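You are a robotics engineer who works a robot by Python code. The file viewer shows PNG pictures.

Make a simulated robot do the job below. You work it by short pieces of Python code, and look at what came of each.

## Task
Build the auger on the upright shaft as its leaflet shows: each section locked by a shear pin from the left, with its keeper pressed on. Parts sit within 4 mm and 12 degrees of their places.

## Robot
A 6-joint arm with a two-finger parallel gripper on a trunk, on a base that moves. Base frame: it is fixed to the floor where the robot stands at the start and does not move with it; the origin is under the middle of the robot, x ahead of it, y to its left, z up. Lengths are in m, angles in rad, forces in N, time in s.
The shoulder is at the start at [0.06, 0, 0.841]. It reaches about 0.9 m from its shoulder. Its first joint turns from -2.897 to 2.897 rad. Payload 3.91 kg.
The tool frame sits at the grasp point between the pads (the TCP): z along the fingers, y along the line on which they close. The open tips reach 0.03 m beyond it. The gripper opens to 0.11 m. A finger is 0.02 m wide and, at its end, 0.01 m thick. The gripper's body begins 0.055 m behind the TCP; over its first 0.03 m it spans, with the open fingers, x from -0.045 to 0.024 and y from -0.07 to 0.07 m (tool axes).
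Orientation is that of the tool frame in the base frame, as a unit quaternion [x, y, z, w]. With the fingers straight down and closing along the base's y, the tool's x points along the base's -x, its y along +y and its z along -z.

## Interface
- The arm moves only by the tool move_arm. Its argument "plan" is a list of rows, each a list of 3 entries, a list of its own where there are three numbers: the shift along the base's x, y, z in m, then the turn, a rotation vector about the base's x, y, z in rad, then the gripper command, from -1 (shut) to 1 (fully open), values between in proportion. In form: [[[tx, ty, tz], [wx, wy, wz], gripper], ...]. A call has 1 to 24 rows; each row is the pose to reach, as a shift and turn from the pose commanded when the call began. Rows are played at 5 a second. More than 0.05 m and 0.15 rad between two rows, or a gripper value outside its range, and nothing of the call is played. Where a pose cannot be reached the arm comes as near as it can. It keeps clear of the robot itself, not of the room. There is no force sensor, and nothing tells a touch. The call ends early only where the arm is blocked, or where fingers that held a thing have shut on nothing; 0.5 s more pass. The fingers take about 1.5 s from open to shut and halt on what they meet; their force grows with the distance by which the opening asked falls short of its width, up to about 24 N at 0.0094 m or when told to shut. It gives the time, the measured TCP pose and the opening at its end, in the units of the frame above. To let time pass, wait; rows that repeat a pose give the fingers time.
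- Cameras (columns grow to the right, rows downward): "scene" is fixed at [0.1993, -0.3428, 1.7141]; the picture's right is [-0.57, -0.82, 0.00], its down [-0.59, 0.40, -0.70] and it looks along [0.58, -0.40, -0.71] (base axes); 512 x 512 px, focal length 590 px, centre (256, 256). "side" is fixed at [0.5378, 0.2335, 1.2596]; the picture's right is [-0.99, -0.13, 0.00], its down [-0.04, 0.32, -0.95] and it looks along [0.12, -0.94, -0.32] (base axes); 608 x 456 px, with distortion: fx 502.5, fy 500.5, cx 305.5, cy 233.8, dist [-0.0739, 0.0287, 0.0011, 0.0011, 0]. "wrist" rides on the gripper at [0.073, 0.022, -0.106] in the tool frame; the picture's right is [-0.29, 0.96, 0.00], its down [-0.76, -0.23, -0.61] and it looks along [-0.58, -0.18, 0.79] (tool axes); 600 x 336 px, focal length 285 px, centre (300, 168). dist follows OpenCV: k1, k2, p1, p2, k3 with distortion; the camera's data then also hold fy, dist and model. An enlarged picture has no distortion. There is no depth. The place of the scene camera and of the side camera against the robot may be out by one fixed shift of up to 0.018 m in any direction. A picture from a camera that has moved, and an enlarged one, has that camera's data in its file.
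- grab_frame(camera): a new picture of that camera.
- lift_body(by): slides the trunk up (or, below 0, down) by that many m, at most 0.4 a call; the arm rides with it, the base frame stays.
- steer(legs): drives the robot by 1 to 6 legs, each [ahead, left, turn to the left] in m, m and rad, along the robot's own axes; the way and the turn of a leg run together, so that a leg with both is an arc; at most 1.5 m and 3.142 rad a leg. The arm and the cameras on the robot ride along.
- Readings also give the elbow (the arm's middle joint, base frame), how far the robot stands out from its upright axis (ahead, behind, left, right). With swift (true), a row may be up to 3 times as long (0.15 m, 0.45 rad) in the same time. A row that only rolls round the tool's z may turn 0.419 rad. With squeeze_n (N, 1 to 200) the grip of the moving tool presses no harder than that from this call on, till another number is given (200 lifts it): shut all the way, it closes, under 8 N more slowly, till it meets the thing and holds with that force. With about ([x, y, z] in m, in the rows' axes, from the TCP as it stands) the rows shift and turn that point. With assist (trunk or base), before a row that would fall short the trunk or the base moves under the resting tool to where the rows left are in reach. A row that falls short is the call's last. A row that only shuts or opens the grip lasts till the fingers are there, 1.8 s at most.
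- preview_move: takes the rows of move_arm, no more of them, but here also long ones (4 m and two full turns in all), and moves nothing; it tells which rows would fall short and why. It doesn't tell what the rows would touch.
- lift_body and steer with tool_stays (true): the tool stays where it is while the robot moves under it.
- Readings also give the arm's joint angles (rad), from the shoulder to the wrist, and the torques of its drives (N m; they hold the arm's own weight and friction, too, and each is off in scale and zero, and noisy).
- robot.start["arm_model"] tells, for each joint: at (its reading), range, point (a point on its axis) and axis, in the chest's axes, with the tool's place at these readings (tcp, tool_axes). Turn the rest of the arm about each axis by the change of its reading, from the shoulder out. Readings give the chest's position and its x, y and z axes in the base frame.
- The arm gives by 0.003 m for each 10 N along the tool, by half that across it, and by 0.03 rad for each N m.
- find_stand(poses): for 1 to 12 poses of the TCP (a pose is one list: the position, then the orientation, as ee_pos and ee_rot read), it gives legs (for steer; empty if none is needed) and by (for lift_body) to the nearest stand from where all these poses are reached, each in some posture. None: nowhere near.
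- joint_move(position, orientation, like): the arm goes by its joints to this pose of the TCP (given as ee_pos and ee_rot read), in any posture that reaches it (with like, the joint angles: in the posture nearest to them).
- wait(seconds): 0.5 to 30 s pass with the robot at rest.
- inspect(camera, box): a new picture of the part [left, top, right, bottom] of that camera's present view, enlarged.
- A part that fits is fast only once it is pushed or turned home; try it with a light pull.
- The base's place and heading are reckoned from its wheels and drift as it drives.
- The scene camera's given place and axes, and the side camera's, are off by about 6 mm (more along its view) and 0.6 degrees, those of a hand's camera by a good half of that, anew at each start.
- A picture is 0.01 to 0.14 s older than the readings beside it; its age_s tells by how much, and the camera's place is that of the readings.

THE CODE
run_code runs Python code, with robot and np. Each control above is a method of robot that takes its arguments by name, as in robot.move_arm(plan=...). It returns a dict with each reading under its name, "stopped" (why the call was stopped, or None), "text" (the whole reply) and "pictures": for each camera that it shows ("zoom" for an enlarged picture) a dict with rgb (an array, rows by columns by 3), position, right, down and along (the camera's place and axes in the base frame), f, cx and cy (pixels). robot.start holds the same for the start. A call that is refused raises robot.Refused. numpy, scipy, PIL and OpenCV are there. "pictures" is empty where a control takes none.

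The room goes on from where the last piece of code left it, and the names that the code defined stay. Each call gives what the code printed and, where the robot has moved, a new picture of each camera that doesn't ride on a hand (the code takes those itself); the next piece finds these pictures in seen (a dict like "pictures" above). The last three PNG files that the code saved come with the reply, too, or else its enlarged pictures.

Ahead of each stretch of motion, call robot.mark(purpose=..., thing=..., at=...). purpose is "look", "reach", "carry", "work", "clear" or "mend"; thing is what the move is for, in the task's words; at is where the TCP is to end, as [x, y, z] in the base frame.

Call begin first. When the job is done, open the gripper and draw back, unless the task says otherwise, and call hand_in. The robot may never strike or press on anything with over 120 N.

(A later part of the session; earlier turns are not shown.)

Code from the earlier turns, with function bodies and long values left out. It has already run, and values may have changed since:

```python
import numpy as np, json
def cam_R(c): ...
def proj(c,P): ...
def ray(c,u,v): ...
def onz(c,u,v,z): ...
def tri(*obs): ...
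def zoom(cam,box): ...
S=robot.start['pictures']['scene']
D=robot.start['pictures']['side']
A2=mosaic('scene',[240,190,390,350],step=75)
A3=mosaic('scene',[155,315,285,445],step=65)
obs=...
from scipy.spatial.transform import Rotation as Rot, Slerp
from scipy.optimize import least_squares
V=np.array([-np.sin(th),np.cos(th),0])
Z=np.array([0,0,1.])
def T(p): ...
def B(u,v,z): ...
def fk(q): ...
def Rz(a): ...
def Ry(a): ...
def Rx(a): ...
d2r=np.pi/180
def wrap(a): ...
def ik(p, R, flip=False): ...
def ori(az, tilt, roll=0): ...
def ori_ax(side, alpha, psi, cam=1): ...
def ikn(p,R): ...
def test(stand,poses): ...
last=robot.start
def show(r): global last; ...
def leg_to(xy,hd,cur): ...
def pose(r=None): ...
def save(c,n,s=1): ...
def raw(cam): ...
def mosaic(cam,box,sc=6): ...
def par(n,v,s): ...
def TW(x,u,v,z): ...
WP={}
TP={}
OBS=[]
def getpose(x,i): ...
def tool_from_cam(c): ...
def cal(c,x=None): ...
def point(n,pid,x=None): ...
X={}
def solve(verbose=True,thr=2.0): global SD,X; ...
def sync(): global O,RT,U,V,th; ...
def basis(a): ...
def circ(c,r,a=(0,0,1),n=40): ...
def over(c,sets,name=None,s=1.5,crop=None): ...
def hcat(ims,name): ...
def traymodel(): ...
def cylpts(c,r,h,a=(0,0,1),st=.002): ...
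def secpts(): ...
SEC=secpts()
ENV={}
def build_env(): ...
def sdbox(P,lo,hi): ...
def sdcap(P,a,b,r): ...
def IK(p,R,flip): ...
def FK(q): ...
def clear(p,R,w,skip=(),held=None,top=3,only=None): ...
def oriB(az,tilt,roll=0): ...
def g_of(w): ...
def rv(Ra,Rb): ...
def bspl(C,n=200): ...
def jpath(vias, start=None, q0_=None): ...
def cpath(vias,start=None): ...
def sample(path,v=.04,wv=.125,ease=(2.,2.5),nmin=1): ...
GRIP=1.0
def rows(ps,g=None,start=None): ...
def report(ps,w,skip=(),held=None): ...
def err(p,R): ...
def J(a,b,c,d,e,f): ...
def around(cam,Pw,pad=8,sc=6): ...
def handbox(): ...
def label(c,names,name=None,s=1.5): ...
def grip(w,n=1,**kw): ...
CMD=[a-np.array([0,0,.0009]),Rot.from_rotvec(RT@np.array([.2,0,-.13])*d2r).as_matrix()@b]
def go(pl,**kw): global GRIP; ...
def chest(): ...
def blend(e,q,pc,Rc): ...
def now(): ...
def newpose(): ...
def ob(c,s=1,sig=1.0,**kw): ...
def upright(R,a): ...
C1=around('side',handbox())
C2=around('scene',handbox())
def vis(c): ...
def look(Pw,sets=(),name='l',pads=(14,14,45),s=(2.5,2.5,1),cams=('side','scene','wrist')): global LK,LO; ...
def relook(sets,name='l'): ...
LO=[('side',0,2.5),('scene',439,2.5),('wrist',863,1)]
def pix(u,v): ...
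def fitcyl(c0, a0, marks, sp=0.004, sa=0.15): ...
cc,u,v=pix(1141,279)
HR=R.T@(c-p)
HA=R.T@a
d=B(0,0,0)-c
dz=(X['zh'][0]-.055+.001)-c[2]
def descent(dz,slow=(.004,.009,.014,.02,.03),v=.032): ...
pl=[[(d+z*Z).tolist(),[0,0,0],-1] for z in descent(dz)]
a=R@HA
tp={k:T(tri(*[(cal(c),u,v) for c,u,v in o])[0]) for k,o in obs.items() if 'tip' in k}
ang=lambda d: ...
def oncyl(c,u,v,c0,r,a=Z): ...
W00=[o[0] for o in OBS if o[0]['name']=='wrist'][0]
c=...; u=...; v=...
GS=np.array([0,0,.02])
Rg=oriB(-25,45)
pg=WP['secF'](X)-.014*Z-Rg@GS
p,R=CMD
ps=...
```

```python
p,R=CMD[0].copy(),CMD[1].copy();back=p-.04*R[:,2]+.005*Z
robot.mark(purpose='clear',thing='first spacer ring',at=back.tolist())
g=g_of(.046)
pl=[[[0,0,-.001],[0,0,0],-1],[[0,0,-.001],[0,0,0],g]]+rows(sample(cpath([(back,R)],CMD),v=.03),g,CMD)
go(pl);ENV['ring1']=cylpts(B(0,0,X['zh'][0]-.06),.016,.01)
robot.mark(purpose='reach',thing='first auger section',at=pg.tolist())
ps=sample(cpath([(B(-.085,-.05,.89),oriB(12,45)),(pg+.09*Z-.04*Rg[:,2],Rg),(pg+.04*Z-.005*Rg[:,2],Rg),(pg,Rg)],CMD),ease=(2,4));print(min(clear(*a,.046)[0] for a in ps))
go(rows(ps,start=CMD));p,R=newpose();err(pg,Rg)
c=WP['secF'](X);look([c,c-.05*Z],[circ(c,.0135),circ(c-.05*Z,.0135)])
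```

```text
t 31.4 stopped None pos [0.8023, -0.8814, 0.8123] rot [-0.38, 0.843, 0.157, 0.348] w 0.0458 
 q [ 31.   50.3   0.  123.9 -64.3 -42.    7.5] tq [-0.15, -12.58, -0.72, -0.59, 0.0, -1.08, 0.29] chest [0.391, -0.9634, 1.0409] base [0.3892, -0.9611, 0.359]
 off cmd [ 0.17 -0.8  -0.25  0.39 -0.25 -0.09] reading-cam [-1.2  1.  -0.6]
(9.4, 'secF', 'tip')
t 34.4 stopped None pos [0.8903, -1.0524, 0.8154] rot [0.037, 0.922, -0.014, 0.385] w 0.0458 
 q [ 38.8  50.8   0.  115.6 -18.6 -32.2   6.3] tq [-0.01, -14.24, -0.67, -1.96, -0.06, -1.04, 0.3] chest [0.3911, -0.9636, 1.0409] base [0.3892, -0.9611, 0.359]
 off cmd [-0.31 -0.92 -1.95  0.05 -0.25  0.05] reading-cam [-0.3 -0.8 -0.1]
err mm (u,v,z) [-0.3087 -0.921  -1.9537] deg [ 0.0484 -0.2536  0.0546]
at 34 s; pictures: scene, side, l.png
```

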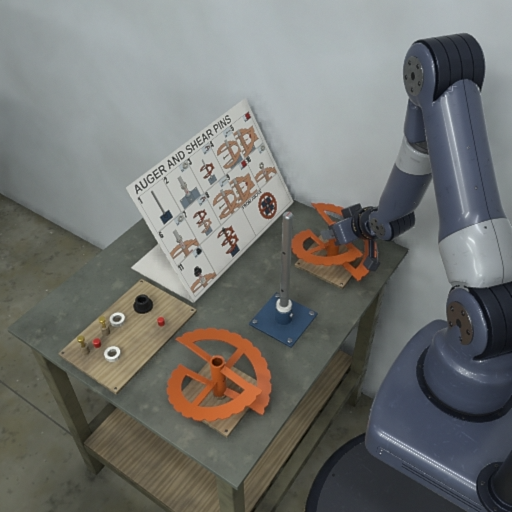

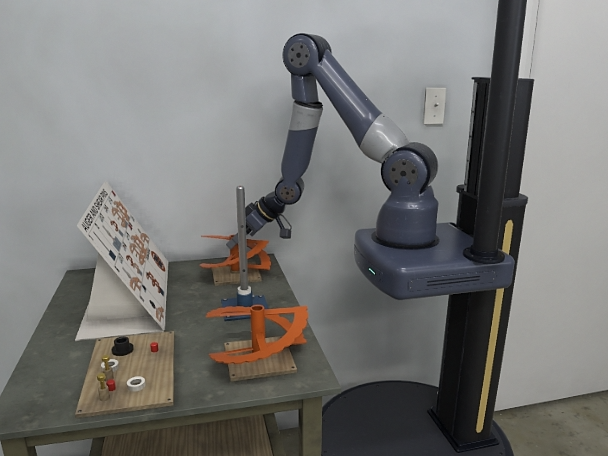

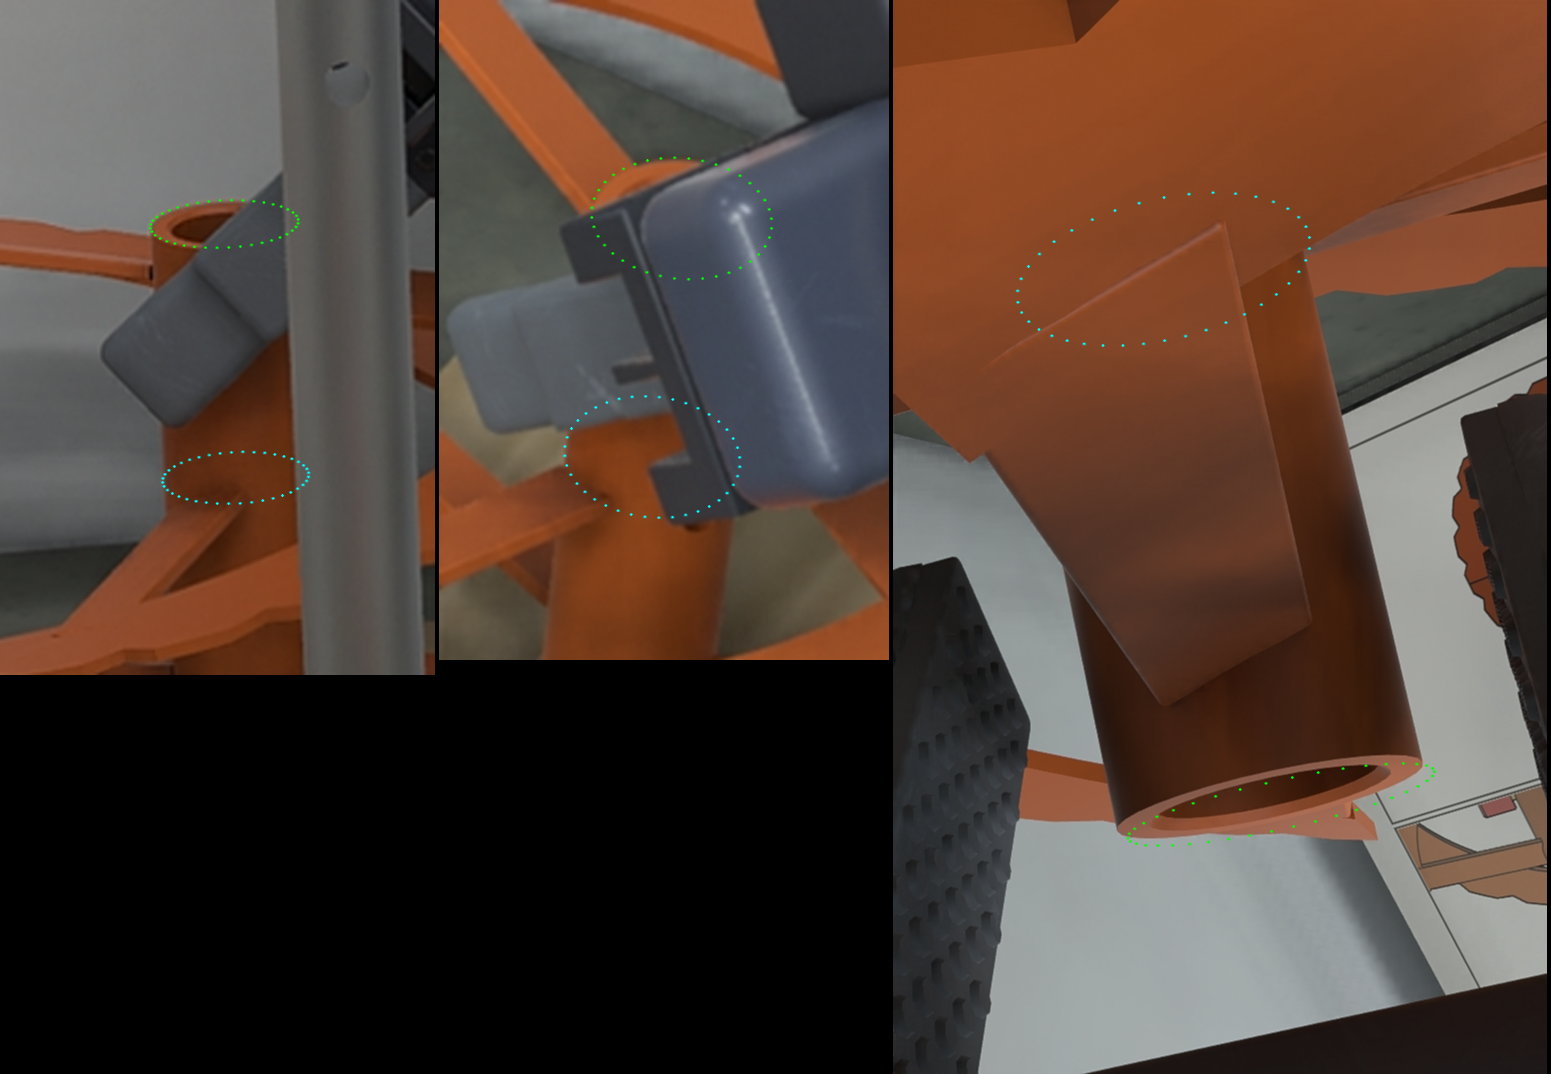

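```python
cc,u,v=pix(1270,796);ob(cc,1,2,secF=(u,v))
grip(0);p,R=newpose()
HS=R.T@(WP['secF'](X)-.05*Z-p);print(HS);HS[1]=0;HSR=R.T@RT@Rz(-25.1*d2r);HELD=SEC[::3]@HSR.T+HS;ENV.pop('secF')
def secpose(u,v,z,yaw): Rr=RT@Rz(yaw*d2r)@HSR.T;return B(u,v,z)-Rr@HS,Rr
zt=X['zt'][0]+.05+.012;vF=X['sF'][1]
p,R=CMD
path=cpath([(p+.05*Z,R),(p+.10*Z,R),(p+.14*Z,R),secpose(0,vF+.02,1.04,25),secpose(0,-.12,zt+.045,65),secpose(0,0,zt+.035,90),secpose(0,0,zt,90)],CMD)
ps=sample(path,wv=.14,ease=(3,2.5));report(ps,.026,held=HELD);print(len(ps))
```

```text
t 35.5 stopped None pos [0.8908, -1.0522, 0.8153] rot [0.037, 0.922, -0.015, 0.384] w 0.026 
 q [ 38.6  50.8   0.  115.5 -18.3 -32.1   6. ] tq [-0.39, -13.82, -0.68, -1.78, -0.1, -1.24, 0.29] chest [0.3914, -0.9643, 1.0392] base [0.3892, -0.9612, 0.359]
 off cmd [ 0.48 -0.92 -1.92 -0.08 -0.17  0.06] reading-cam [-0.5 -0.8 -0.3]
[0.0248 0.0006 0.0434]
[-0.013 -0.208  0.828] [ 39  48   0 116 -19 -30   7] [(3.5, 'pegF', 'held'), (103.6, 'ring1', 'held')]
[-0.013 -0.208  0.85 ] [ 39  44   0 117 -21 -27  10] [(3.5, 'pegF', 'held'), (104.4, 'shaft', 'held')]
[-0.013 -0.208  0.886] [ 39  37   0 117 -27 -21  16] [(20.4, 'pegF', 'held'), (104.4, 'shaft', 'held')]
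[-0.013 -0.208  0.924] [ 39  31   0 117 -39 -15  28] [(58.0, 'pegF', 'held'), (104.4, 'shaft', 'held')]
[-0.013 -0.207  0.961] [ 41  25   0 116 -76 -15  61] [(95.0, 'pegF', 'held'), (102.5, 'shaft', 'held')]
[-0.013 -0.206  0.987] [  44   22    0  113 -101  -22   79] [(99.5, 'shaft', 'held'), (121.0, 'pegF', 'held')]
[-0.013 -0.204  1.008] [  46   20    0  110 -113  -30   84] [(96.2, 'shaft', 'held'), (117.8, 'wall', 'wrist')]
[-0.012 -0.202  1.028] [  48   19    0  107 -119  -39   85] [(91.9, 'shaft', 'held'), (100.9, 'wall', 'wrist')]
[-0.012 -0.199  1.048] [  49   19    0  103 -124  -47   85] [(85.1, 'wall', 'wrist'), (86.9, 'shaft', 'held')]
[-0.012 -0.194  1.066] [  50   19    0   99 -127  -56   83] [(70.9, 'wall', 'wrist'), (80.8, 'shaft', 'held')]
[-0.011 -0.188  1.083] [  50   20    0   95 -130  -63   81] [(59.0, 'wall', 'wrist'), (74.5, 'shaft', 'held')]
[-0.01 -0.18  1.1 ] [  50   20    0   91 -132  -71   79] [(50.3, 'wall', 'wrist'), (69.0, 'shaft', 'held')]
[-0.009 -0.17   1.115] [  49   21    0   87 -133  -77   77] [(45.5, 'wall', 'wrist'), (64.1, 'shaft', 'held')]
[-0.008 -0.156  1.128] [  48   22    0   84 -135  -83   75] [(45.3, 'wall', 'wrist'), (59.8, 'shaft', 'held')]
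[-0.007 -0.139  1.139] [  46   22    0   81 -136  -89   73] [(50.6, 'wall', 'wrist'), (56.5, 'shaft', 'held')]
[-0.006 -0.118  1.147] [  43   23    0   79 -137  -93   70] [(55.8, 'shaft', 'held'), (62.0, 'wall', 'wrist')]
[-0.004 -0.092  1.152] [  39   23    0   78 -138  -96   68] [(54.8, 'shaft', 'held'), (80.0, 'wall', 'wrist')]
[-0.002 -0.063  1.152] [  35   23    0   78 -139  -99   65] [(53.4, 'shaft', 'held'), (104.1, 'wall', 'wrist')]
[-0.001 -0.031  1.144] [  31   23    0   78 -140 -100   62] [(38.3, 'shaft', 'held'), (133.8, 'wall', 'wrist')]
[-0.    -0.015  1.127] [  28   24    0   80 -141  -98   60] [(21.4, 'shaft', 'held'), (149.8, 'wall', 'wrist')]
[ 0.    -0.013  1.118] [  28   25    0   81 -141  -97   59] [(13.0, 'shaft', 'held'), (151.3, 'wall', 'wrist')]
21
at 36 s; pictures: scene, side
```

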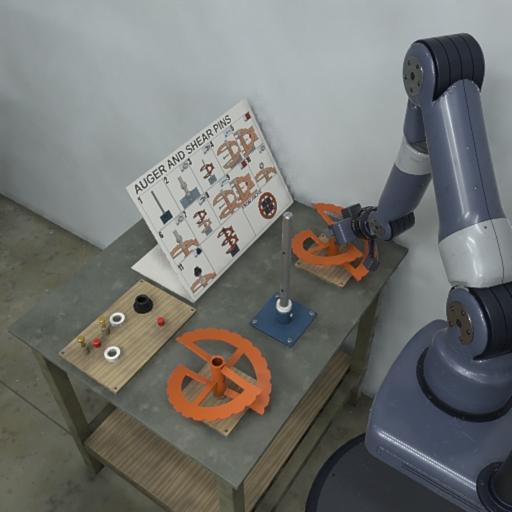

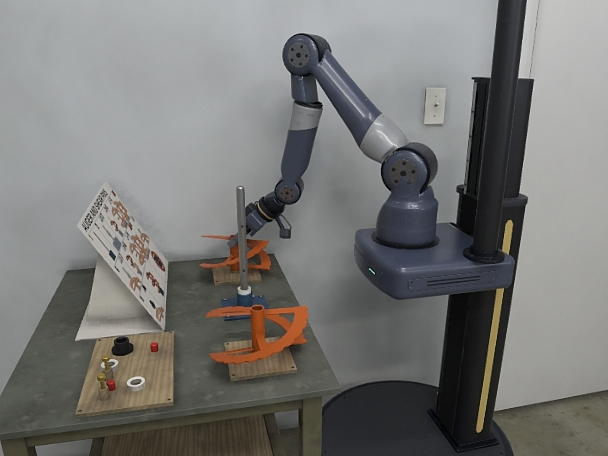

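```python
def jtrack(path,q0_=None):
    qn=np.array(last['joint angles']) if q0_ is None else q0_;Q=[]
    for p,R in path:
        c=[q for q in(IK(p,R,0),IK(p,R,1)) if q is not None]
        if c: qn=min(c,key=lambda q:np.abs(q-qn).sum())
        Q.append(qn)
    return np.array(Q)
def sample(path,v=.04,wv=.125,ease=(2.,2.5),nmin=1,qv=.33):
    dq=np.minimum(np.abs(np.diff(jtrack(path),axis=0)).max(1),.15)
    d=[0]+[max(np.linalg.norm(b[0]-a[0])/v,np.linalg.norm(rv(a[1],b[1]))/wv,e/qv,1e-9) for a,b,e in zip(path[:-1],path[1:],dq)];s=np.cumsum(d)
    n=nmin
    while True:
        i=np.arange(n);sp=np.minimum(1,np.minimum((i+.8)/ease[0],(n-i-.4)/ease[1]))
        if sp.sum()>=s[-1]: break
        n+=1
    tt=np.minimum(np.cumsum(sp)/sp.sum()*s[-1],s[-1]);P=np.array([a[0] for a in path]);sl=Slerp(s,Rot.from_matrix(np.array([a[1] for a in path])))
    return [(np.array([np.interp(t,s,P[:,j]) for j in range(3)]),sl(t).as_matrix()) for t in tt]
path=cpath([(p+.05*Z,R),(p+.09*Z,R),(p+.125*Z,R),secpose(0,vF+.02,1.02,25),secpose(0,-.12,zt+.045,62),secpose(0,0,zt+.035,90),secpose(0,0,zt,90)],CMD)
ps=sample(path,wv=.14,ease=(3,2.5));print(len(ps),min(clear(*a,.026,['pegF'],HELD)[0] for a in ps[:-3]))
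pl=rows(ps,start=CMD);t_=robot.preview_move(plan=pl)['text'];print(t_);assert t_.startswith('every')
robot.mark(purpose='carry',thing='first auger section',at=secpose(0,0,X['zh'][0],90)[0].tolist())
go(pl);p,R=newpose()
def secsets(c,Rs):
    a=Rs[:,2];return [circ(c+.05*a,.0135,a),circ(c-.05*a,.0135,a),circ(B(0,0,X['zt'][0]-.0035),.0095),circ(c+.0132*Rs[:,0],.0037,Rs[:,0],14)]
c=p+R@HS;look([c+.05*Z,B(0,0,X['zt'][0]-.01)],secsets(c,R@HSR),s=(2,2,.7))
```

```text
21 (47.8, 'wall', 'wrist')
every row is in reach
t 40.6 stopped None pos [0.8322, -0.8618, 1.1152] rot [0.758, -0.527, -0.317, -0.219] w 0.026 
 q [  27.9   24.9    0.    81.5 -140.7  -96.9   58.8] tq [-0.04, -13.95, -0.7, -10.58, 1.45, -1.37, 0.3] chest [0.3915, -0.9638, 1.0392] base [0.3892, -0.9611, 0.359]
 off cmd [-0.84  1.92 -2.56  0.13  0.07 -0.11] reading-cam [-0.6  0.2 -0.1]
at 41 s; pictures: scene, side, l.png
```

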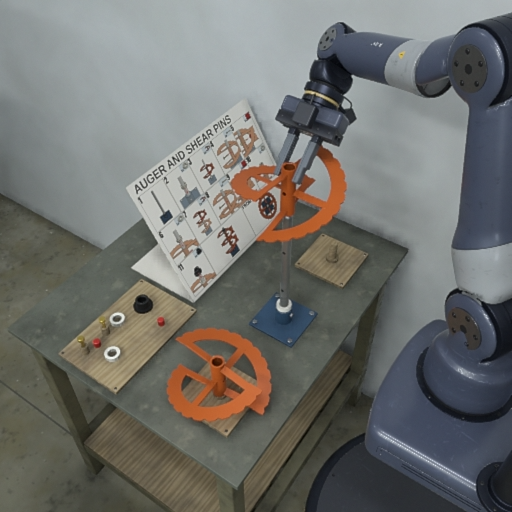

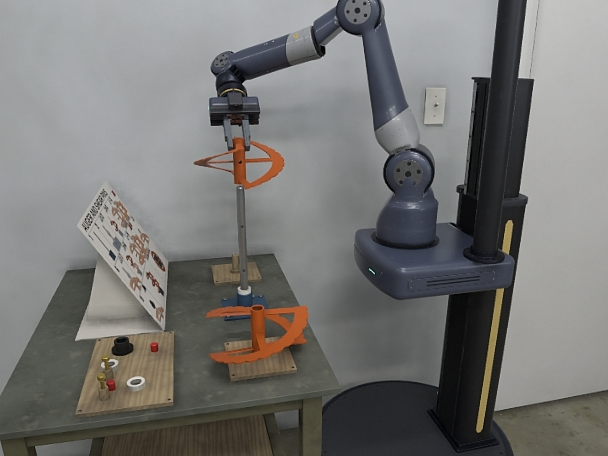

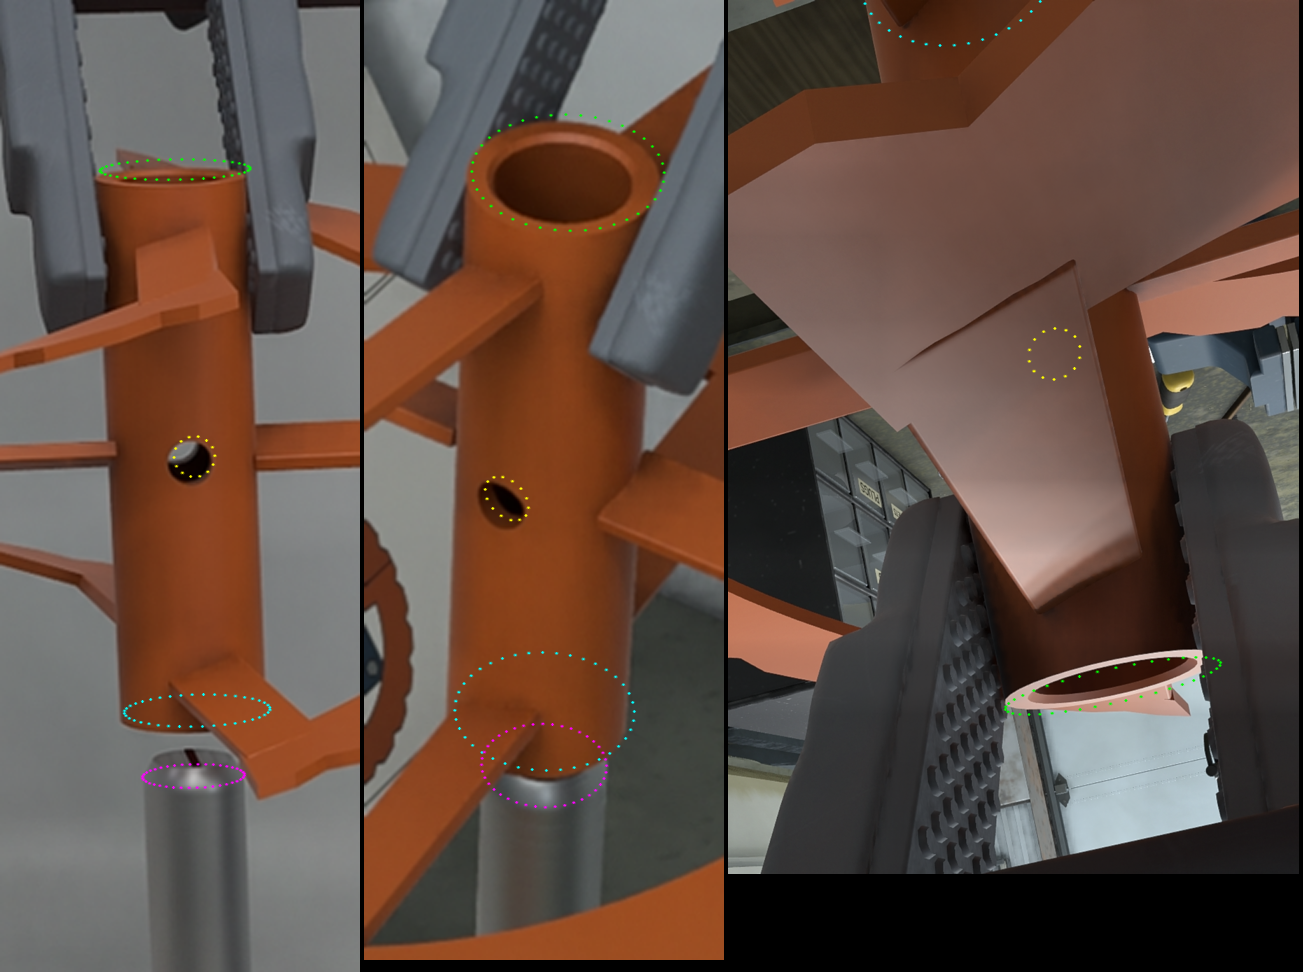

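```python
from scipy.ndimage import map_coordinates,gaussian_filter
def snap(c,uv,n,rng=3.,half=2):
    if 'sm' not in c: c['sm']=np.stack([gaussian_filter(c['rgb'][...,k].astype(float),.7) for k in range(3)],-1)
    n=np.array(n)/np.linalg.norm(n);t=np.array([-n[1],n[0]]);s=np.arange(-rng-.5,rng+.51,.25)
    P=np.array(uv)[None,None]+s[:,None,None]*n+np.arange(-half,half+1)[None,:,None]*t
    I=np.stack([map_coordinates(c['sm'][...,k],[P[...,1],P[...,0]],order=3,mode='nearest').mean(1) for k in range(3)],-1)
    g=np.linalg.norm(I[4:]-I[:-4],axis=1);i=np.argmax(g);return np.array(uv)+s[2:-2][i]*n,g[i]
def fitcyl(c0,a0,marks,sp=.004,sa=.15,rng=2.5):
    e,f=basis(a0);M=[]
    for (r,h),uvs in marks:
        for uv in uvs:
            c,u,v=pix(*uv);cc=cal(c)
            if h is None: P=proj(cc,[c0,c0+.01*a0]);t=P[1]-P[0]
            elif r==0: M.append((cc,u,v,r,h));continue
            else: P=proj(cc,circ(c0+h*a0,r,a0,120));i=np.argmin(((P-[u,v])**2).sum(1));t=P[(i+1)%120]-P[i-1]
            (u,v),g=snap(c,(u,v),(t[1],-t[0]),rng);M.append((cc,u,v,r,h))
    def un(y): a=a0+y[3]*e+y[4]*f;return c0+y[:3],a/np.linalg.norm(a)
    def res(y):
        c,a=un(y);o=[]
        for cc,u,v,r,h in M:
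            if h is None:
                oo,d=ray(cc,u,v);n=np.cross(d,a);n/=np.linalg.norm(n);o.append((abs((c-oo)@n)-r)*cc['f']/np.linalg.norm(c-oo))
            elif r==0: o+=list(proj(cc,c+h*a)[0]-[u,v])
            else:
                P=proj(cc,circ(c+h*a,r,a,120));i=np.argmin(((P-[u,v])**2).sum(1));t=P[(i+1)%120]-P[i-1];t/=np.linalg.norm(t);d=np.array([u,v])-P[i];o.append(t[0]*d[1]-t[1]*d[0])
        return np.r_[o,y[:3]/sp,y[3:]/sa]
    so=least_squares(res,np.zeros(5),x_scale=[.001]*3+[.03]*2,loss='soft_l1',f_scale=1.5);c,a=un(so.x)
    print('res',np.round(so.fun[:-5],1),'sd',np.round(np.sqrt(np.diag(np.linalg.inv(so.jac.T@so.jac)))*[1e3,1e3,1e3,57,57],2));print('centre',T(c),'axis',RT.T@a);return c,a
c,a=fitcyl(p+R@HS,Z,[((.0134,None),[(107,400),(113,520),(119,690),(252,400),(258,520),(262,640),(459,385),(455,520),(449,690),(642,420),(634,600),(628,720)]),((.0134,-.05),[(160,732),(140,729),(560,778),(590,768)]),((.0134,.05),[(562,121),(510,130)])])
cs,as_=fitcyl(B(0,0,.99),Z,[((.0095,None),[(145,820),(149,950),(246,820),(250,950),(480,830),(476,910),(605,830),(602,890)])],sa=.001)
print('hole',T(tri(*[(cal(k),u,v) for k,u,v in(pix(190,462),pix(503,505))])[0]))
for uv in[(237,299),(258,795)]: print(T(oncyl(*pix(*uv),c,.1,a)))
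```

```text
res [ 0.4  0.3  0.6  0.1 -0.1 -0.2  0.1  0.4  0.5  0.3  1.   0.5 -0.6 -0.5  1.8 -0.4 -0.2  0. ] sd [0.2  0.27 0.24 0.44 0.31]
centre [-0.0001  0.0026  1.0657] axis [ 0.0048 -0.0167  0.9998]
res [-0.3 -0.6 -0.4 -0.5 -0.   0.3  0.2  0. ] sd [0.27 0.33 4.   0.06 0.06]
centre [-0.   -0.    0.99] axis [-0. -0.  1.]
hole [-0.0003  0.0153  1.0659]
[0.0002 0.1019 1.1091]
[-0.0002  0.1033  1.0249]
at 41 s; pictures: none, as the robot has not moved
```

```python
a=RT@np.array([.004,-.014,1.]);a/=np.linalg.norm(a)
HS=R.T@(c-p);ex=V-a*(V@a);ex/=np.linalg.norm(ex);HSR=R.T@np.stack([ex,np.cross(a,ex),a],1)
pt,Rt=secpose(0,0,c[2],90);d=pt-p;w_=rv(R,Rt);dz=X['zh'][0]-c[2];print(RT.T@d,RT.T@w_/d2r,dz)
zs=descent(dz,slow=(.002,.006,.011,.017,.025,.037),v=.028)
pl=[[(d+z*Z).tolist(),w_.tolist(),-1] for z in zs];print(robot.preview_move(plan=pl)['text'],len(pl))
go(pl);p,R=newpose();c=p+R@HS;print(T(c))
HL=B(0,0,X['zh'][0])
look([HL+.055*Z,HL-.065*Z,HL+.1*V-.045*Z,HL+.1*V+.045*Z],[circ(HL+.0128*V,.0042,V,10)],s=(2,2,.7),cams=('side','scene'))
```

```text
[-0.0001 -0.0019  0.0002] [-0.8021 -0.2292  0.0016] -0.26048284576686465
every row is in reach 16
t 44.2 stopped None pos [0.8342, -0.8662, 0.8548] rot [0.761, -0.525, -0.313, -0.218] w 0.026 
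 q [  28.1   51.7    0.    92.2 -137.7  -67.8   34. ] tq [1.23, -17.46, -0.6, -7.57, 0.77, -0.67, 0.26] chest [0.3916, -0.9628, 1.0408] base [0.3892, -0.9611, 0.359]
 off cmd [-0.31  0.58 -2.52  0.41  0.08 -0.02] reading-cam [-0.6 -1.4 -0.2]
[ 0.0005 -0.0011  0.8054]
at 44 s; pictures: scene, side, l.png
```

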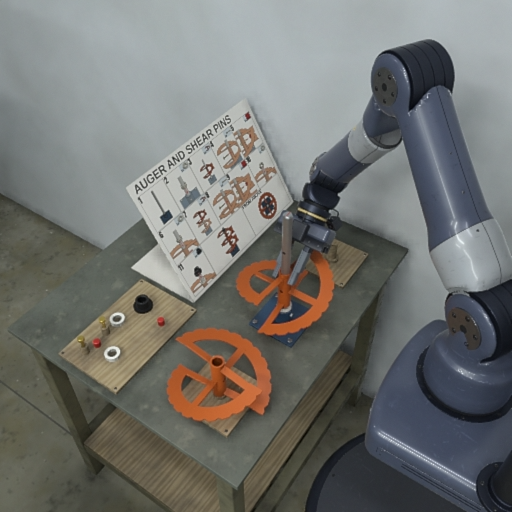

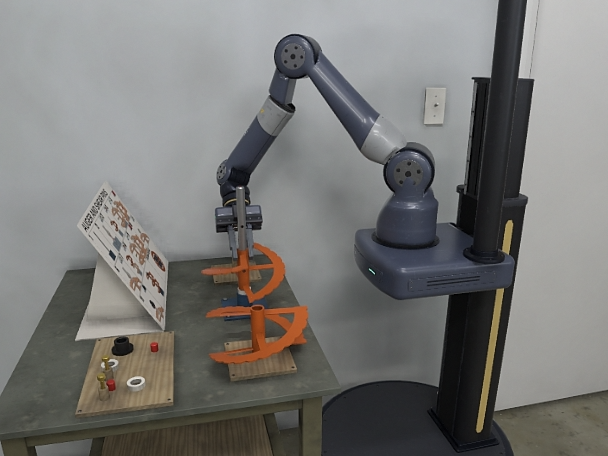

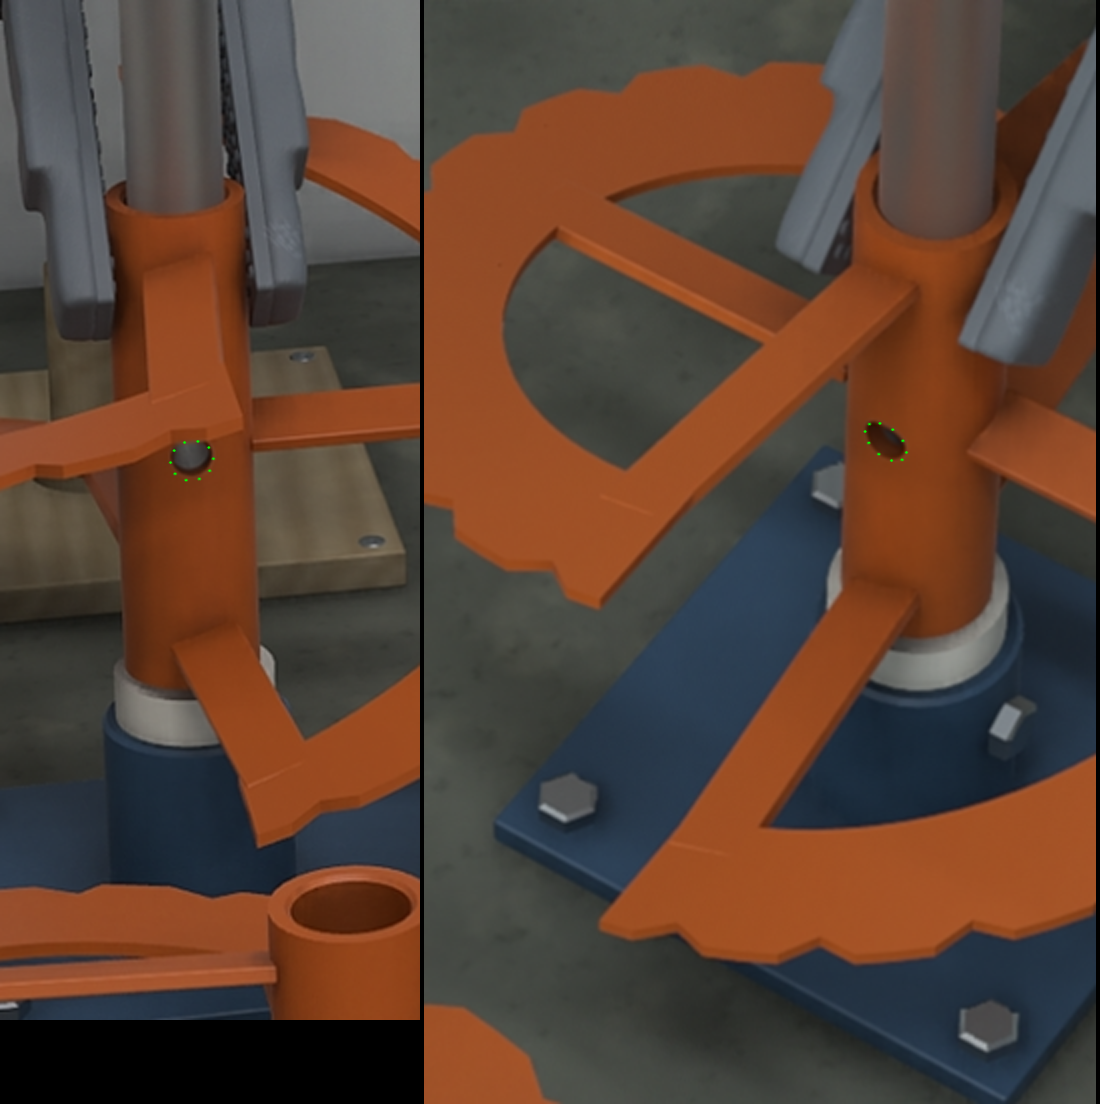

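```python
def tri2(*uvs): return tri(*[(cal(k),u,v) for k,u,v in [pix(*a) for a in uvs]])
for a_,b_ in[((243,424),(600,602)),((258,843),(601,924))]: x_,e_=tri2(a_,b_);print(T(x_),e_)
def secpts():
    out=[cylpts([0,0,-.05],.0135,.1,st=.001)]
    for k in (0,1):
        for ph in np.linspace(0,np.pi,90):
            for rr in np.linspace(.072,.1,8):
                for dz in(-.0015,.0015): out.append([[rr*np.cos(ph+k*np.pi),rr*np.sin(ph+k*np.pi),-.042+.084*ph/np.pi+dz]])
        for ph in (.07,np.pi/2,np.pi-.07):
            e=np.array([np.cos(ph+k*np.pi),np.sin(ph+k*np.pi),0]);f=np.cross(Z,e)+.31*Z
            for rr in np.arange(.013,.085,.003):
                for s in(-.0072,0,.0072):
                    for dz in(-.002,.002): out.append([rr*e+s*f+Z*(-.042+.084*ph/np.pi+dz)])
    return np.vstack(out)
SEC=secpts();ENV['sec1']=SEC@(RT@Rz(np.pi/2)).T+HL;ENV['secN']=SEC@RT.T+WP['secN'](X)-.05*Z
print('peg top',T(tri((cal(dict(S,name='scene')),334,245.5),(cal(dict(D,name='side')),235.5,255))[0]))
def gpin(al,dep=.0055):
    a=np.array([-np.sin(al*d2r),0,np.cos(al*d2r)]);a[0]*=-1
    return np.array([.01,0,.03])-dep*a,a   # head top in tool axes, pin direction
for al in(10,20,30,40,50,60):
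    for psi in(10,25,40,55,70):
        R=RT@ori_ax(1,al,psi);g,a=gpin(al);p=HL+(.0135+.006)*V-R@g
        cs=[c for c in clear(p,R,.024,only=['sec1','secN','shaft'],top=8) if c[2]!='tip']
        print(al,psi,cs[:2],clear(p+.055*V,R,.014,only=['sec1','secN'],top=1),np.round(IK(p,R,0)/d2r).astype(int))
```

```text
[-0.0003  0.0991  0.8481] [0.00022827929577190877, 0.00022827929577203231]
[-0.0004  0.0995  0.7643] [0.0001160807988144791, 0.00011608079881456476]
peg top [-0.0025 -0.2093  0.761 ]
10 10 [(-43.0, 'secN', 'wrist'), (-36.0, 'secN', 'fore')] [(-38.4, 'secN', 'wrist')] [-29  78   0  86 -71  93  66]
10 25 [(-38.0, 'secN', 'wrist'), (-31.0, 'secN', 'fore')] [(-37.7, 'secN', 'wrist')] [-29  77   0  87 -70  91  50]
10 40 [(-34.1, 'secN', 'wrist'), (-27.1, 'secN', 'fore')] [(-38.5, 'secN', 'wrist')] [-28  76   0  86 -68  90  34]
10 55 [(-34.4, 'secN', 'wrist'), (-27.4, 'secN', 'fore')] [(-37.7, 'secN', 'wrist')] [-28  76   0  86 -66  89  19]
10 70 [(-33.6, 'secN', 'wrist'), (-26.6, 'secN', 'fore')] [(-35.6, 'secN', 'wrist')] [-28  75   0  85 -64  89   3]
20 10 [(-43.0, 'secN', 'wrist'), (-36.0, 'secN', 'fore')] [(-37.2, 'secN', 'wrist')] [-31  77   0  94 -79  88  71]
20 25 [(-25.9, 'secN', 'wrist'), (-18.9, 'secN', 'fore')] [(-26.1, 'secN', 'wrist')] [-30  74   0  95 -77  84  55]
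20 40 [(-11.0, 'secN', 'wrist'), (-5.4, 'sec1', 'body')] [(-16.5, 'secN', 'wrist')] [-29  71   0  95 -73  81  38]
20 55 [(-8.0, 'sec1', 'body'), (-2.4, 'sec1', 'finger')] [(-12.0, 'secN', 'wrist')] [-29  70   0  94 -69  79  21]
20 70 [(-8.1, 'sec1', 'body'), (-2.2, 'sec1', 'finger')] [(-10.5, 'secN', 'wrist')] [-27  69   0  92 -65  79   3]
30 10 [(-35.4, 'secN', 'wrist'), (-28.4, 'secN', 'fore')] [(-31.5, 'secN', 'wrist')] [-32  75   0 102 -88  85  78]
30 25 [(-11.0, 'secN', 'wrist'), (-4.0, 'secN', 'fore')] [(-12.5, 'secN', 'wrist')] [-31  71   0 103 -85  78  62]
30 40 [(-3.5, 'sec1', 'body'), (2.0, 'sec1', 'finger')] [(2.6, 'secN', 'wrist')] [-30  67   0 103 -81  73  43]
30 55 [(-7.3, 'sec1', 'body'), (-5.6, 'sec1', 'finger')] [(9.1, 'secN', 'body')] [-28  64   0 101 -74  69  23]
30 70 [(-9.9, 'sec1', 'body'), (-8.7, 'sec1', 'finger')] [(8.8, 'secN', 'body')] [-26  63   0  98 -66  69   3]
40 10 [(-1.2, 'sec1', 'body'), (1.9, 'secN', 'wrist')] [(-18.3, 'secN', 'wrist')] [-31  75   0 109 -98  84  86]
40 25 [(5.5, 'sec1', 'body'), (7.7, 'sec1', 'finger')] [(4.2, 'secN', 'wrist')] [-30  68   0 111 -97  74  70]
40 40 [(1.1, 'sec1', 'body'), (1.5, 'sec1', 'finger')] [(9.0, 'sec1', 'finger')] [-29  63   0 111 -91  65  50]
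40 55 [(-6.1, 'sec1', 'finger'), (-3.8, 'sec1', 'body')] [(4.6, 'sec1', 'finger')] [-26  58   0 108 -81  59  27]
40 70 [(-7.2, 'sec1', 'body'), (-7.0, 'sec1', 'finger')] [(4.4, 'sec1', 'finger')] [-24  57   0 104 -68  58   2]
50 10 [(-2.8, 'sec1', 'body'), (1.3, 'sec1', 'finger')] [(5.4, 'secN', 'body')] [ -30   76    0  115 -111   86   94]
50 25 [(5.0, 'sec1', 'body'), (7.5, 'sec1', 'finger')] [(14.1, 'sec1', 'finger')] [ -28   67    0  118 -110   73   78]
50 40 [(1.1, 'sec1', 'finger'), (11.6, 'sec1', 'body')] [(9.0, 'sec1', 'finger')] [ -26   59    0  118 -105   60   58]
50 55 [(-6.8, 'sec1', 'finger'), (4.4, 'sec1', 'body')] [(1.2, 'sec1', 'finger')] [-23  53   0 114 -91  50  32]
50 70 [(-6.6, 'sec1', 'finger'), (0.4, 'sec1', 'body')] [(-2.2, 'sec1', 'finger')] [-21  51   0 109 -71  47   1]
60 10 [(-4.9, 'sec1', 'body'), (-0.7, 'sec1', 'finger')] [(13.3, 'secN', 'body')] [ -25   77    0  121 -125   92  100]
60 25 [(3.4, 'sec1', 'body'), (7.3, 'sec1', 'finger')] [(14.1, 'sec1', 'finger')] [ -24   66    0  124 -127   75   86]
60 40 [(0.7, 'sec1', 'finger'), (16.6, 'shaft', 'finger')] [(8.1, 'sec1', 'finger')] [ -21   56    0  124 -122   56   67]
60 55 [(-7.3, 'sec1', 'finger'), (13.2, 'sec1', 'body')] [(1.2, 'sec1', 'finger')] [ -18   49    0  120 -105   41   39]
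60 70 [(-5.8, 'sec1', 'finger'), (8.6, 'sec1', 'body')] [(-6.9, 'sec1', 'finger')] [-16  46   0 113 -74  36  -1]
at 44 s; pictures: none, as the robot has not moved
```

```python
ENV['pegF']=cylpts(B(*X['sF'],.762),.009,-.055)
AL=48;gP,aP=gpin(AL,.0072);print(gP,aP)
for k in('pinA','pinB'):
    for az in(-10,0,10,30,40,50):
        R=oriB(az,AL);p=WP[k](X)-R@gP;print(k,az,clear(p,R,.028,[k,'holder'+k[-1]]),np.round(IK(p,R,az>20)/d2r).astype(int))
for psi in(26,29,32,35):
    R=RT@ori_ax(1,AL,psi);p=HL+(.0135+.006)*V-R@gP
    print(psi,clear(p,R,.022,only=['sec1','secN','shaft'],top=4),clear(p+.055*V,R,.014,only=['sec1','secN'],top=2),np.round(IK(p,R,0)/d2r).astype(int))
```

```text
[0.0046 0.     0.0252] [0.7431 0.     0.6691]
pinA -10 [(25.6, 'pinB', 'finger'), (26.9, 'keepB', 'tip'), (31.3, 'ringA', 'tip')] [-24  74   0  60 -82  25 106]
pinA 0 [(26.1, 'keepB', 'tip'), (28.5, 'pinB', 'tip'), (31.3, 'ringA', 'tip')] [-21  73   0  64 -97  16 113]
pinA 10 [(12.6, 'secN', 'cam'), (25.8, 'keepB', 'tip'), (27.7, 'pinB', 'tip')] [ -19   72    0   66 -129    8  135]
pinA 30 [(21.9, 'secN', 'cam'), (26.1, 'keepB', 'tip'), (26.2, 'pinB', 'tip')] [-12  72   0  64 -76 -13  63]
pinA 40 [(27.0, 'keepB', 'tip'), (27.1, 'pinB', 'tip'), (32.3, 'ringA', 'tip')] [-10  73   0  61 -94 -22  72]
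pinA 50 [(28.5, 'keepB', 'tip'), (29.3, 'pinB', 'tip'), (33.5, 'ringA', 'tip')] [  -7   75    0   56 -105  -31   76]
pinB -10 [(25.6, 'keepB', 'tip'), (27.8, 'pinA', 'tip'), (32.8, 'holderA', 'tip')] [-29  77   0  52 -72  30  98]
pinB 0 [(25.7, 'keepB', 'tip'), (28.6, 'pinA', 'tip'), (32.4, 'holderA', 'tip')] [-27  75   0  57 -81  20  99]
pinB 10 [(25.5, 'pinA', 'finger'), (26.3, 'keepB', 'tip'), (32.9, 'holderA', 'tip')] [-24  74   0  60 -95  11 105]
pinB 30 [(20.3, 'pinA', 'finger'), (24.0, 'secN', 'cam'), (28.9, 'keepB', 'tip')] [-18  74   0  60 -80  -9  72]
pinB 40 [(20.2, 'pinA', 'finger'), (30.4, 'secN', 'cam'), (30.4, 'keepB', 'tip')] [-15  75   0  58 -97 -18  80]
pinB 50 [(21.5, 'pinA', 'finger'), (31.8, 'keepB', 'tip'), (39.5, 'holderA', 'finger')] [ -13   77    0   53 -107  -28   82]
26 [(-0.2, 'sec1', 'tip'), (3.8, 'shaft', 'tip'), (4.6, 'sec1', 'body'), (8.1, 'sec1', 'finger')] [(13.7, 'sec1', 'finger'), (18.7, 'sec1', 'tip')] [ -28   67    0  117 -108   72   75]
29 [(0.2, 'sec1', 'tip'), (4.1, 'shaft', 'tip'), (6.6, 'sec1', 'body'), (7.0, 'sec1', 'finger')] [(12.7, 'sec1', 'finger'), (17.7, 'sec1', 'tip')] [ -28   65    0  117 -107   69   72]
32 [(0.3, 'sec1', 'tip'), (4.4, 'shaft', 'tip'), (5.7, 'sec1', 'finger'), (8.7, 'sec1', 'body')] [(11.6, 'sec1', 'finger'), (16.7, 'sec1', 'tip')] [ -28   63    0  117 -106   67   68]
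35 [(0.6, 'sec1', 'tip'), (4.4, 'sec1', 'finger'), (4.6, 'shaft', 'tip'), (11.2, 'sec1', 'body')] [(10.6, 'sec1', 'finger'), (15.9, 'sec1', 'tip')] [ -27   62    0  117 -105   64   64]
at 44 s; pictures: none, as the robot has not moved
```

```python
PSI=31
p,R=CMD[0].copy(),CMD[1].copy();back=p-.045*R[:,2]+.015*Z
Rg=oriB(40,AL);pg=WP['pinA'](X)-Rg@gP
path=cpath([(B(-.05,-.065,.95),oriB(75,45)),(B(-.10,.03,.96),oriB(45,45)),(B(.05,.20,.95),oriB(38,46)),(pg+.09*Z-.02*Rg[:,2],Rg),(pg+.02*Z,Rg)],(back,R))
ps=sample(path);report(ps,.042);print(len(ps))
```

```text
[-0.009 -0.049  0.912] [  33   44    0   92 -141  -74   38] [(16.4, 'shaft', 'tip'), (35.5, 'sec1', 'tip')]
[-0.027 -0.05   0.927] [  35   40    0   97 -139  -72   40] [(16.2, 'shaft', 'tip'), (49.1, 'sec1', 'tip')]
[-0.043 -0.044  0.939] [  37   35    0  103 -135  -69   41] [(16.3, 'shaft', 'tip'), (61.6, 'sec1', 'tip')]
[-0.056 -0.031  0.948] [  37   30    0  110 -131  -65   43] [(13.8, 'shaft', 'tip'), (68.1, 'sec1', 'tip')]
[-0.064 -0.01   0.953] [  36   26    0  116 -125  -60   45] [(13.5, 'shaft', 'tip'), (71.9, 'sec1', 'tip')]
[-0.065  0.019  0.955] [  32   22    0  122 -118  -53   47] [(20.9, 'shaft', 'finger'), (74.8, 'sec1', 'tip')]
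[-0.056  0.055  0.956] [  23   19    0  126 -107  -45   50] [(20.5, 'shaft', 'body'), (80.3, 'sec1', 'tip')]
[-0.037  0.088  0.955] [ 14  19   0 127 -98 -38  51] [(24.6, 'shaft', 'body'), (77.1, 'sec1', 'tip')]
[-0.013  0.117  0.952] [  6  22   0 124 -90 -32  52] [(30.8, 'shaft', 'body'), (76.9, 'sec1', 'tip')]
[0.016 0.142 0.948] [  0  25   0 120 -85 -28  53] [(34.5, 'shaft', 'body'), (86.2, 'sec1', 'tip')]
[0.047 0.163 0.942] [ -3  29   0 115 -82 -26  54] [(53.0, 'shaft', 'body'), (102.1, 'sec1', 'tip')]
[0.08  0.18  0.934] [ -6  34   0 109 -82 -24  57] [(54.9, 'shaft', 'wrist'), (93.3, 'sec1', 'cam')]
[0.115 0.194 0.925] [ -7  38   0 102 -84 -23  60] [(54.8, 'shaft', 'wrist'), (77.8, 'sec1', 'cam')]
[0.149 0.205 0.914] [ -8  43   0  95 -87 -22  65] [(62.8, 'shaft', 'wrist'), (72.3, 'sec1', 'cam')]
[0.183 0.214 0.9  ] [ -9  49   0  88 -91 -22  70] [(73.4, 'sec1', 'cam'), (78.3, 'shaft', 'wrist')]
[0.216 0.222 0.883] [ -9  54   0  81 -95 -22  74] [(77.5, 'sec1', 'cam'), (85.7, 'secN', 'cam')]
[0.245 0.229 0.859] [ -9  60   0  73 -98 -22  77] [(66.1, 'secN', 'cam'), (78.7, 'pinA', 'tip')]
[0.267 0.235 0.829] [ -9  66   0  67 -99 -22  78] [(46.5, 'pinA', 'tip'), (51.0, 'secN', 'cam')]
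[0.275 0.239 0.807] [-10  70   0  63 -98 -22  77] [(25.8, 'pinA', 'tip'), (41.4, 'pinB', 'tip')]
[0.277 0.24  0.798] [-10  71   0  62 -97 -22  76] [(19.0, 'pinA', 'tip'), (34.4, 'pinB', 'tip')]
20
at 44 s; pictures: none, as the robot has not moved
```

```python
back=p-.055*R[:,2]+.01*Z
robot.mark(purpose='clear',thing='first auger section',at=back.tolist())
g=g_of(.042)
go([[[0,0,-.0025],[0,0,0],-1],[[0,0,-.0025],[0,0,0],-1],[[0,0,-.0025],[0,0,0],g]]+rows(sample(cpath([(back,R)],CMD),v=.03),g,CMD))
path=cpath([(B(-.055,-.075,.95),oriB(75,45)),(B(-.115,.03,.96),oriB(45,45)),(B(.05,.21,.95),oriB(38,46)),(pg+.09*Z-.02*Rg[:,2],Rg),(pg+.03*Z,Rg),(pg+.004*Z,Rg)],CMD)
ps=sample(path,ease=(2,3.5));print(len(ps),min(clear(*a,.042,['pinA'])[0] for a in ps))
pl=rows(ps,[g,g,g_of(.028),g_of(.028)],CMD);t_=robot.preview_move(plan=pl)['text'];assert t_.startswith('every'),t_
robot.mark(purpose='reach',thing='first shear pin',at=pg.tolist())
go(pl);p,R=newpose()
def pinsets(c,a): return [circ(c,.007,a,20),circ(c+.006*a,.007,a,20),circ(c+.025*a,.0032,a,12),circ(c+.048*a,.0032,a,12)]
c=WP['pinA'](X);look([c,c-.02*Z],pinsets(c,-Z)[:3]+[[p+R@TP[k](X,last['width']) for k in TP if k[:3]=='tip']],s=(3,3,1.4),pads=(12,12,35))
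```

```text
t 46.3 stopped None pos [0.8477, -0.9038, 0.9077] rot [0.761, -0.525, -0.314, -0.217] w 0.0419 
 q [  32.5   46.7    0.    88.2 -142.2  -76.5   37.8] tq [-0.27, -14.75, -0.81, -5.49, 0.46, -0.98, 0.22] chest [0.3916, -0.9632, 1.0408] base [0.3892, -0.9611, 0.359]
 off cmd [-0.18 -1.19  1.08  0.42  0.07 -0.02] reading-cam [-1.2 -1.1 -0.2]
21 (22.6, 'shaft', 'tip')
t 51.0 stopped None pos [1.0039, -0.5286, 0.7798] rot [-0.459, 0.789, 0.206, 0.352] w 0.028 
 q [ -9.7  73.2   0.   61.4 -93.5 -22.1  72.7] tq [0.0, -21.1, -0.66, -6.93, 0.23, -0.38, 0.29] chest [0.3925, -0.9626, 1.0402] base [0.3892, -0.9611, 0.359]
 off cmd [-0.14  1.63 -1.69  0.18 -0.05 -0.05] reading-cam [-0.8 -0.3 -0.2]
at 51 s; pictures: scene, side, l.png
```

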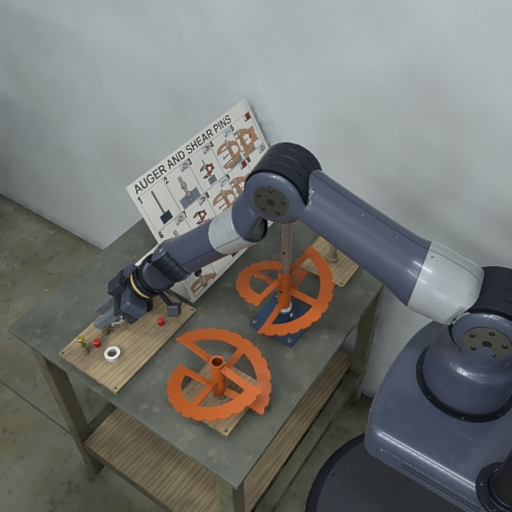

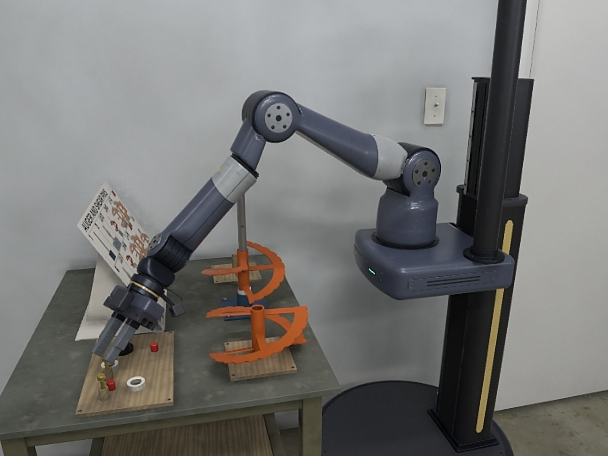

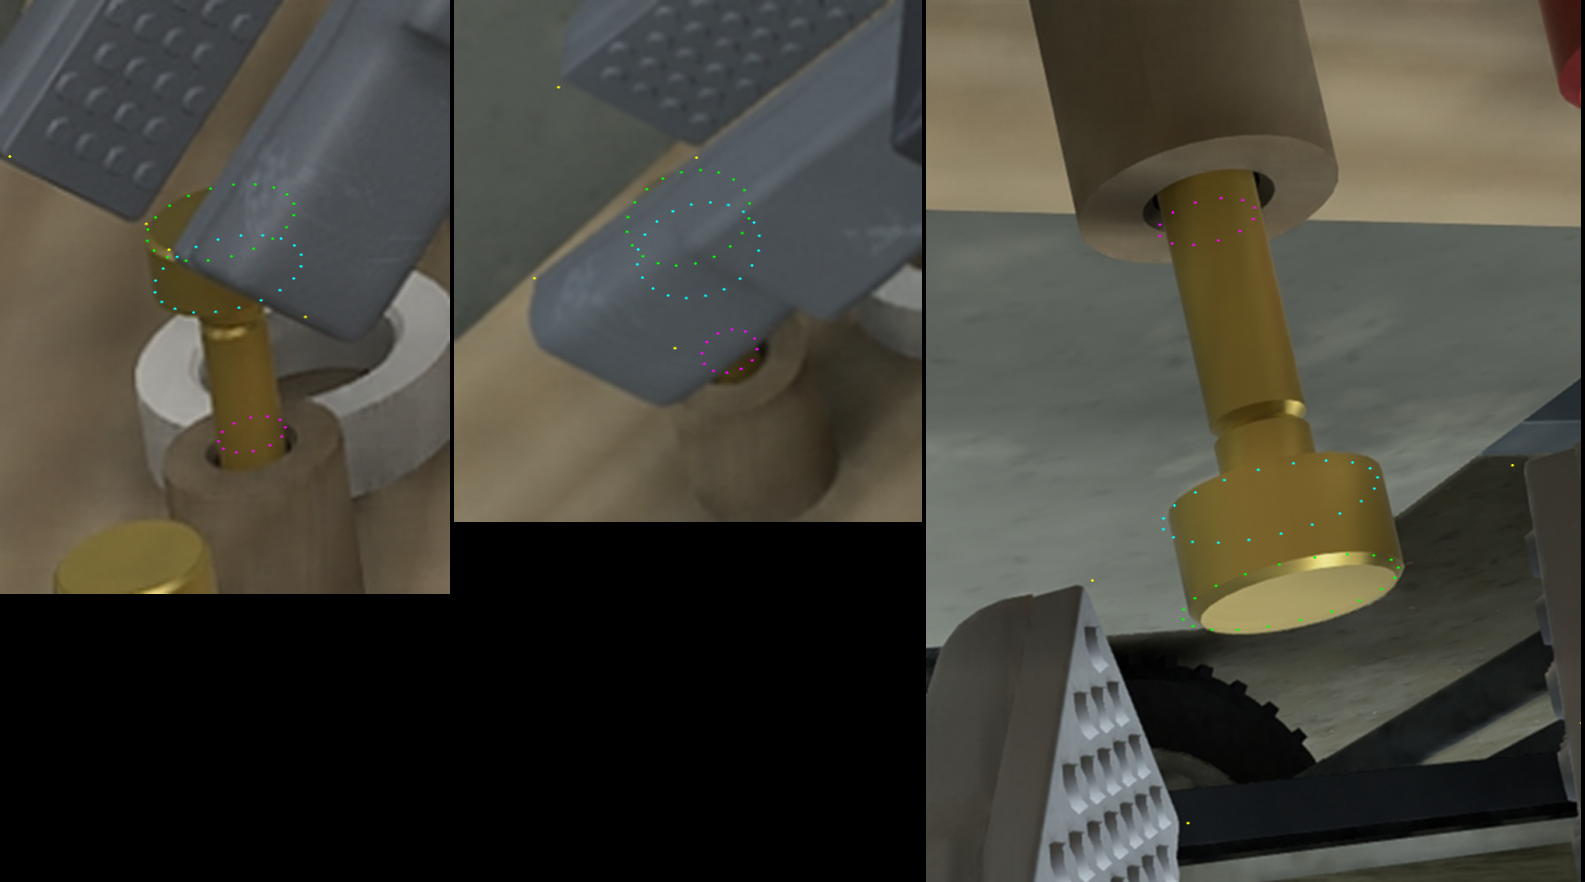

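```python
cc,u,v=pix(1298,599);ob(cc,1,1.5,pinA=(u,v))
gP,aP=gpin(AL,.0077)
d=WP['pinA'](X)+R@[0,.0003,0]-(p+R@gP);print(RT.T@d)
go([[d.tolist(),[0,0,0],GRIP],[d.tolist(),[0,0,0],GRIP],[d.tolist(),[0,0,0],-1]],squeeze_n=14);p,R=newpose()
def pinsets(c,a): return [circ(c+.0005*a,.007,a,20),circ(c+.0065*a,.007,a,20),circ(c+.025*a,.0032,a,12),circ(c+.048*a,.0032,a,12)]
c=p+R@gP;look([c,c-.02*Z],pinsets(c,R@aP)[:3],s=(3,3,1.4),pads=(12,12,35))
```

```text
[-0.0001 -0.0015 -0.0029]
t 52.8 stopped None pos [1.0057, -0.5313, 0.7762] rot [-0.459, 0.789, 0.206, 0.353] w 0.013 
 q [ -9.5  73.4   0.   61.5 -92.4 -22.2  71.3] tq [-0.09, -20.72, -0.75, -7.27, 0.18, -0.37, 0.29] chest [0.3925, -0.9626, 1.0402] base [0.3892, -0.9611, 0.359]
 off cmd [ 0.22  0.81 -1.1   0.17 -0.22 -0.01] reading-cam [-0.4 -1.2 -1.5]
at 53 s; pictures: scene, side, l.png
```

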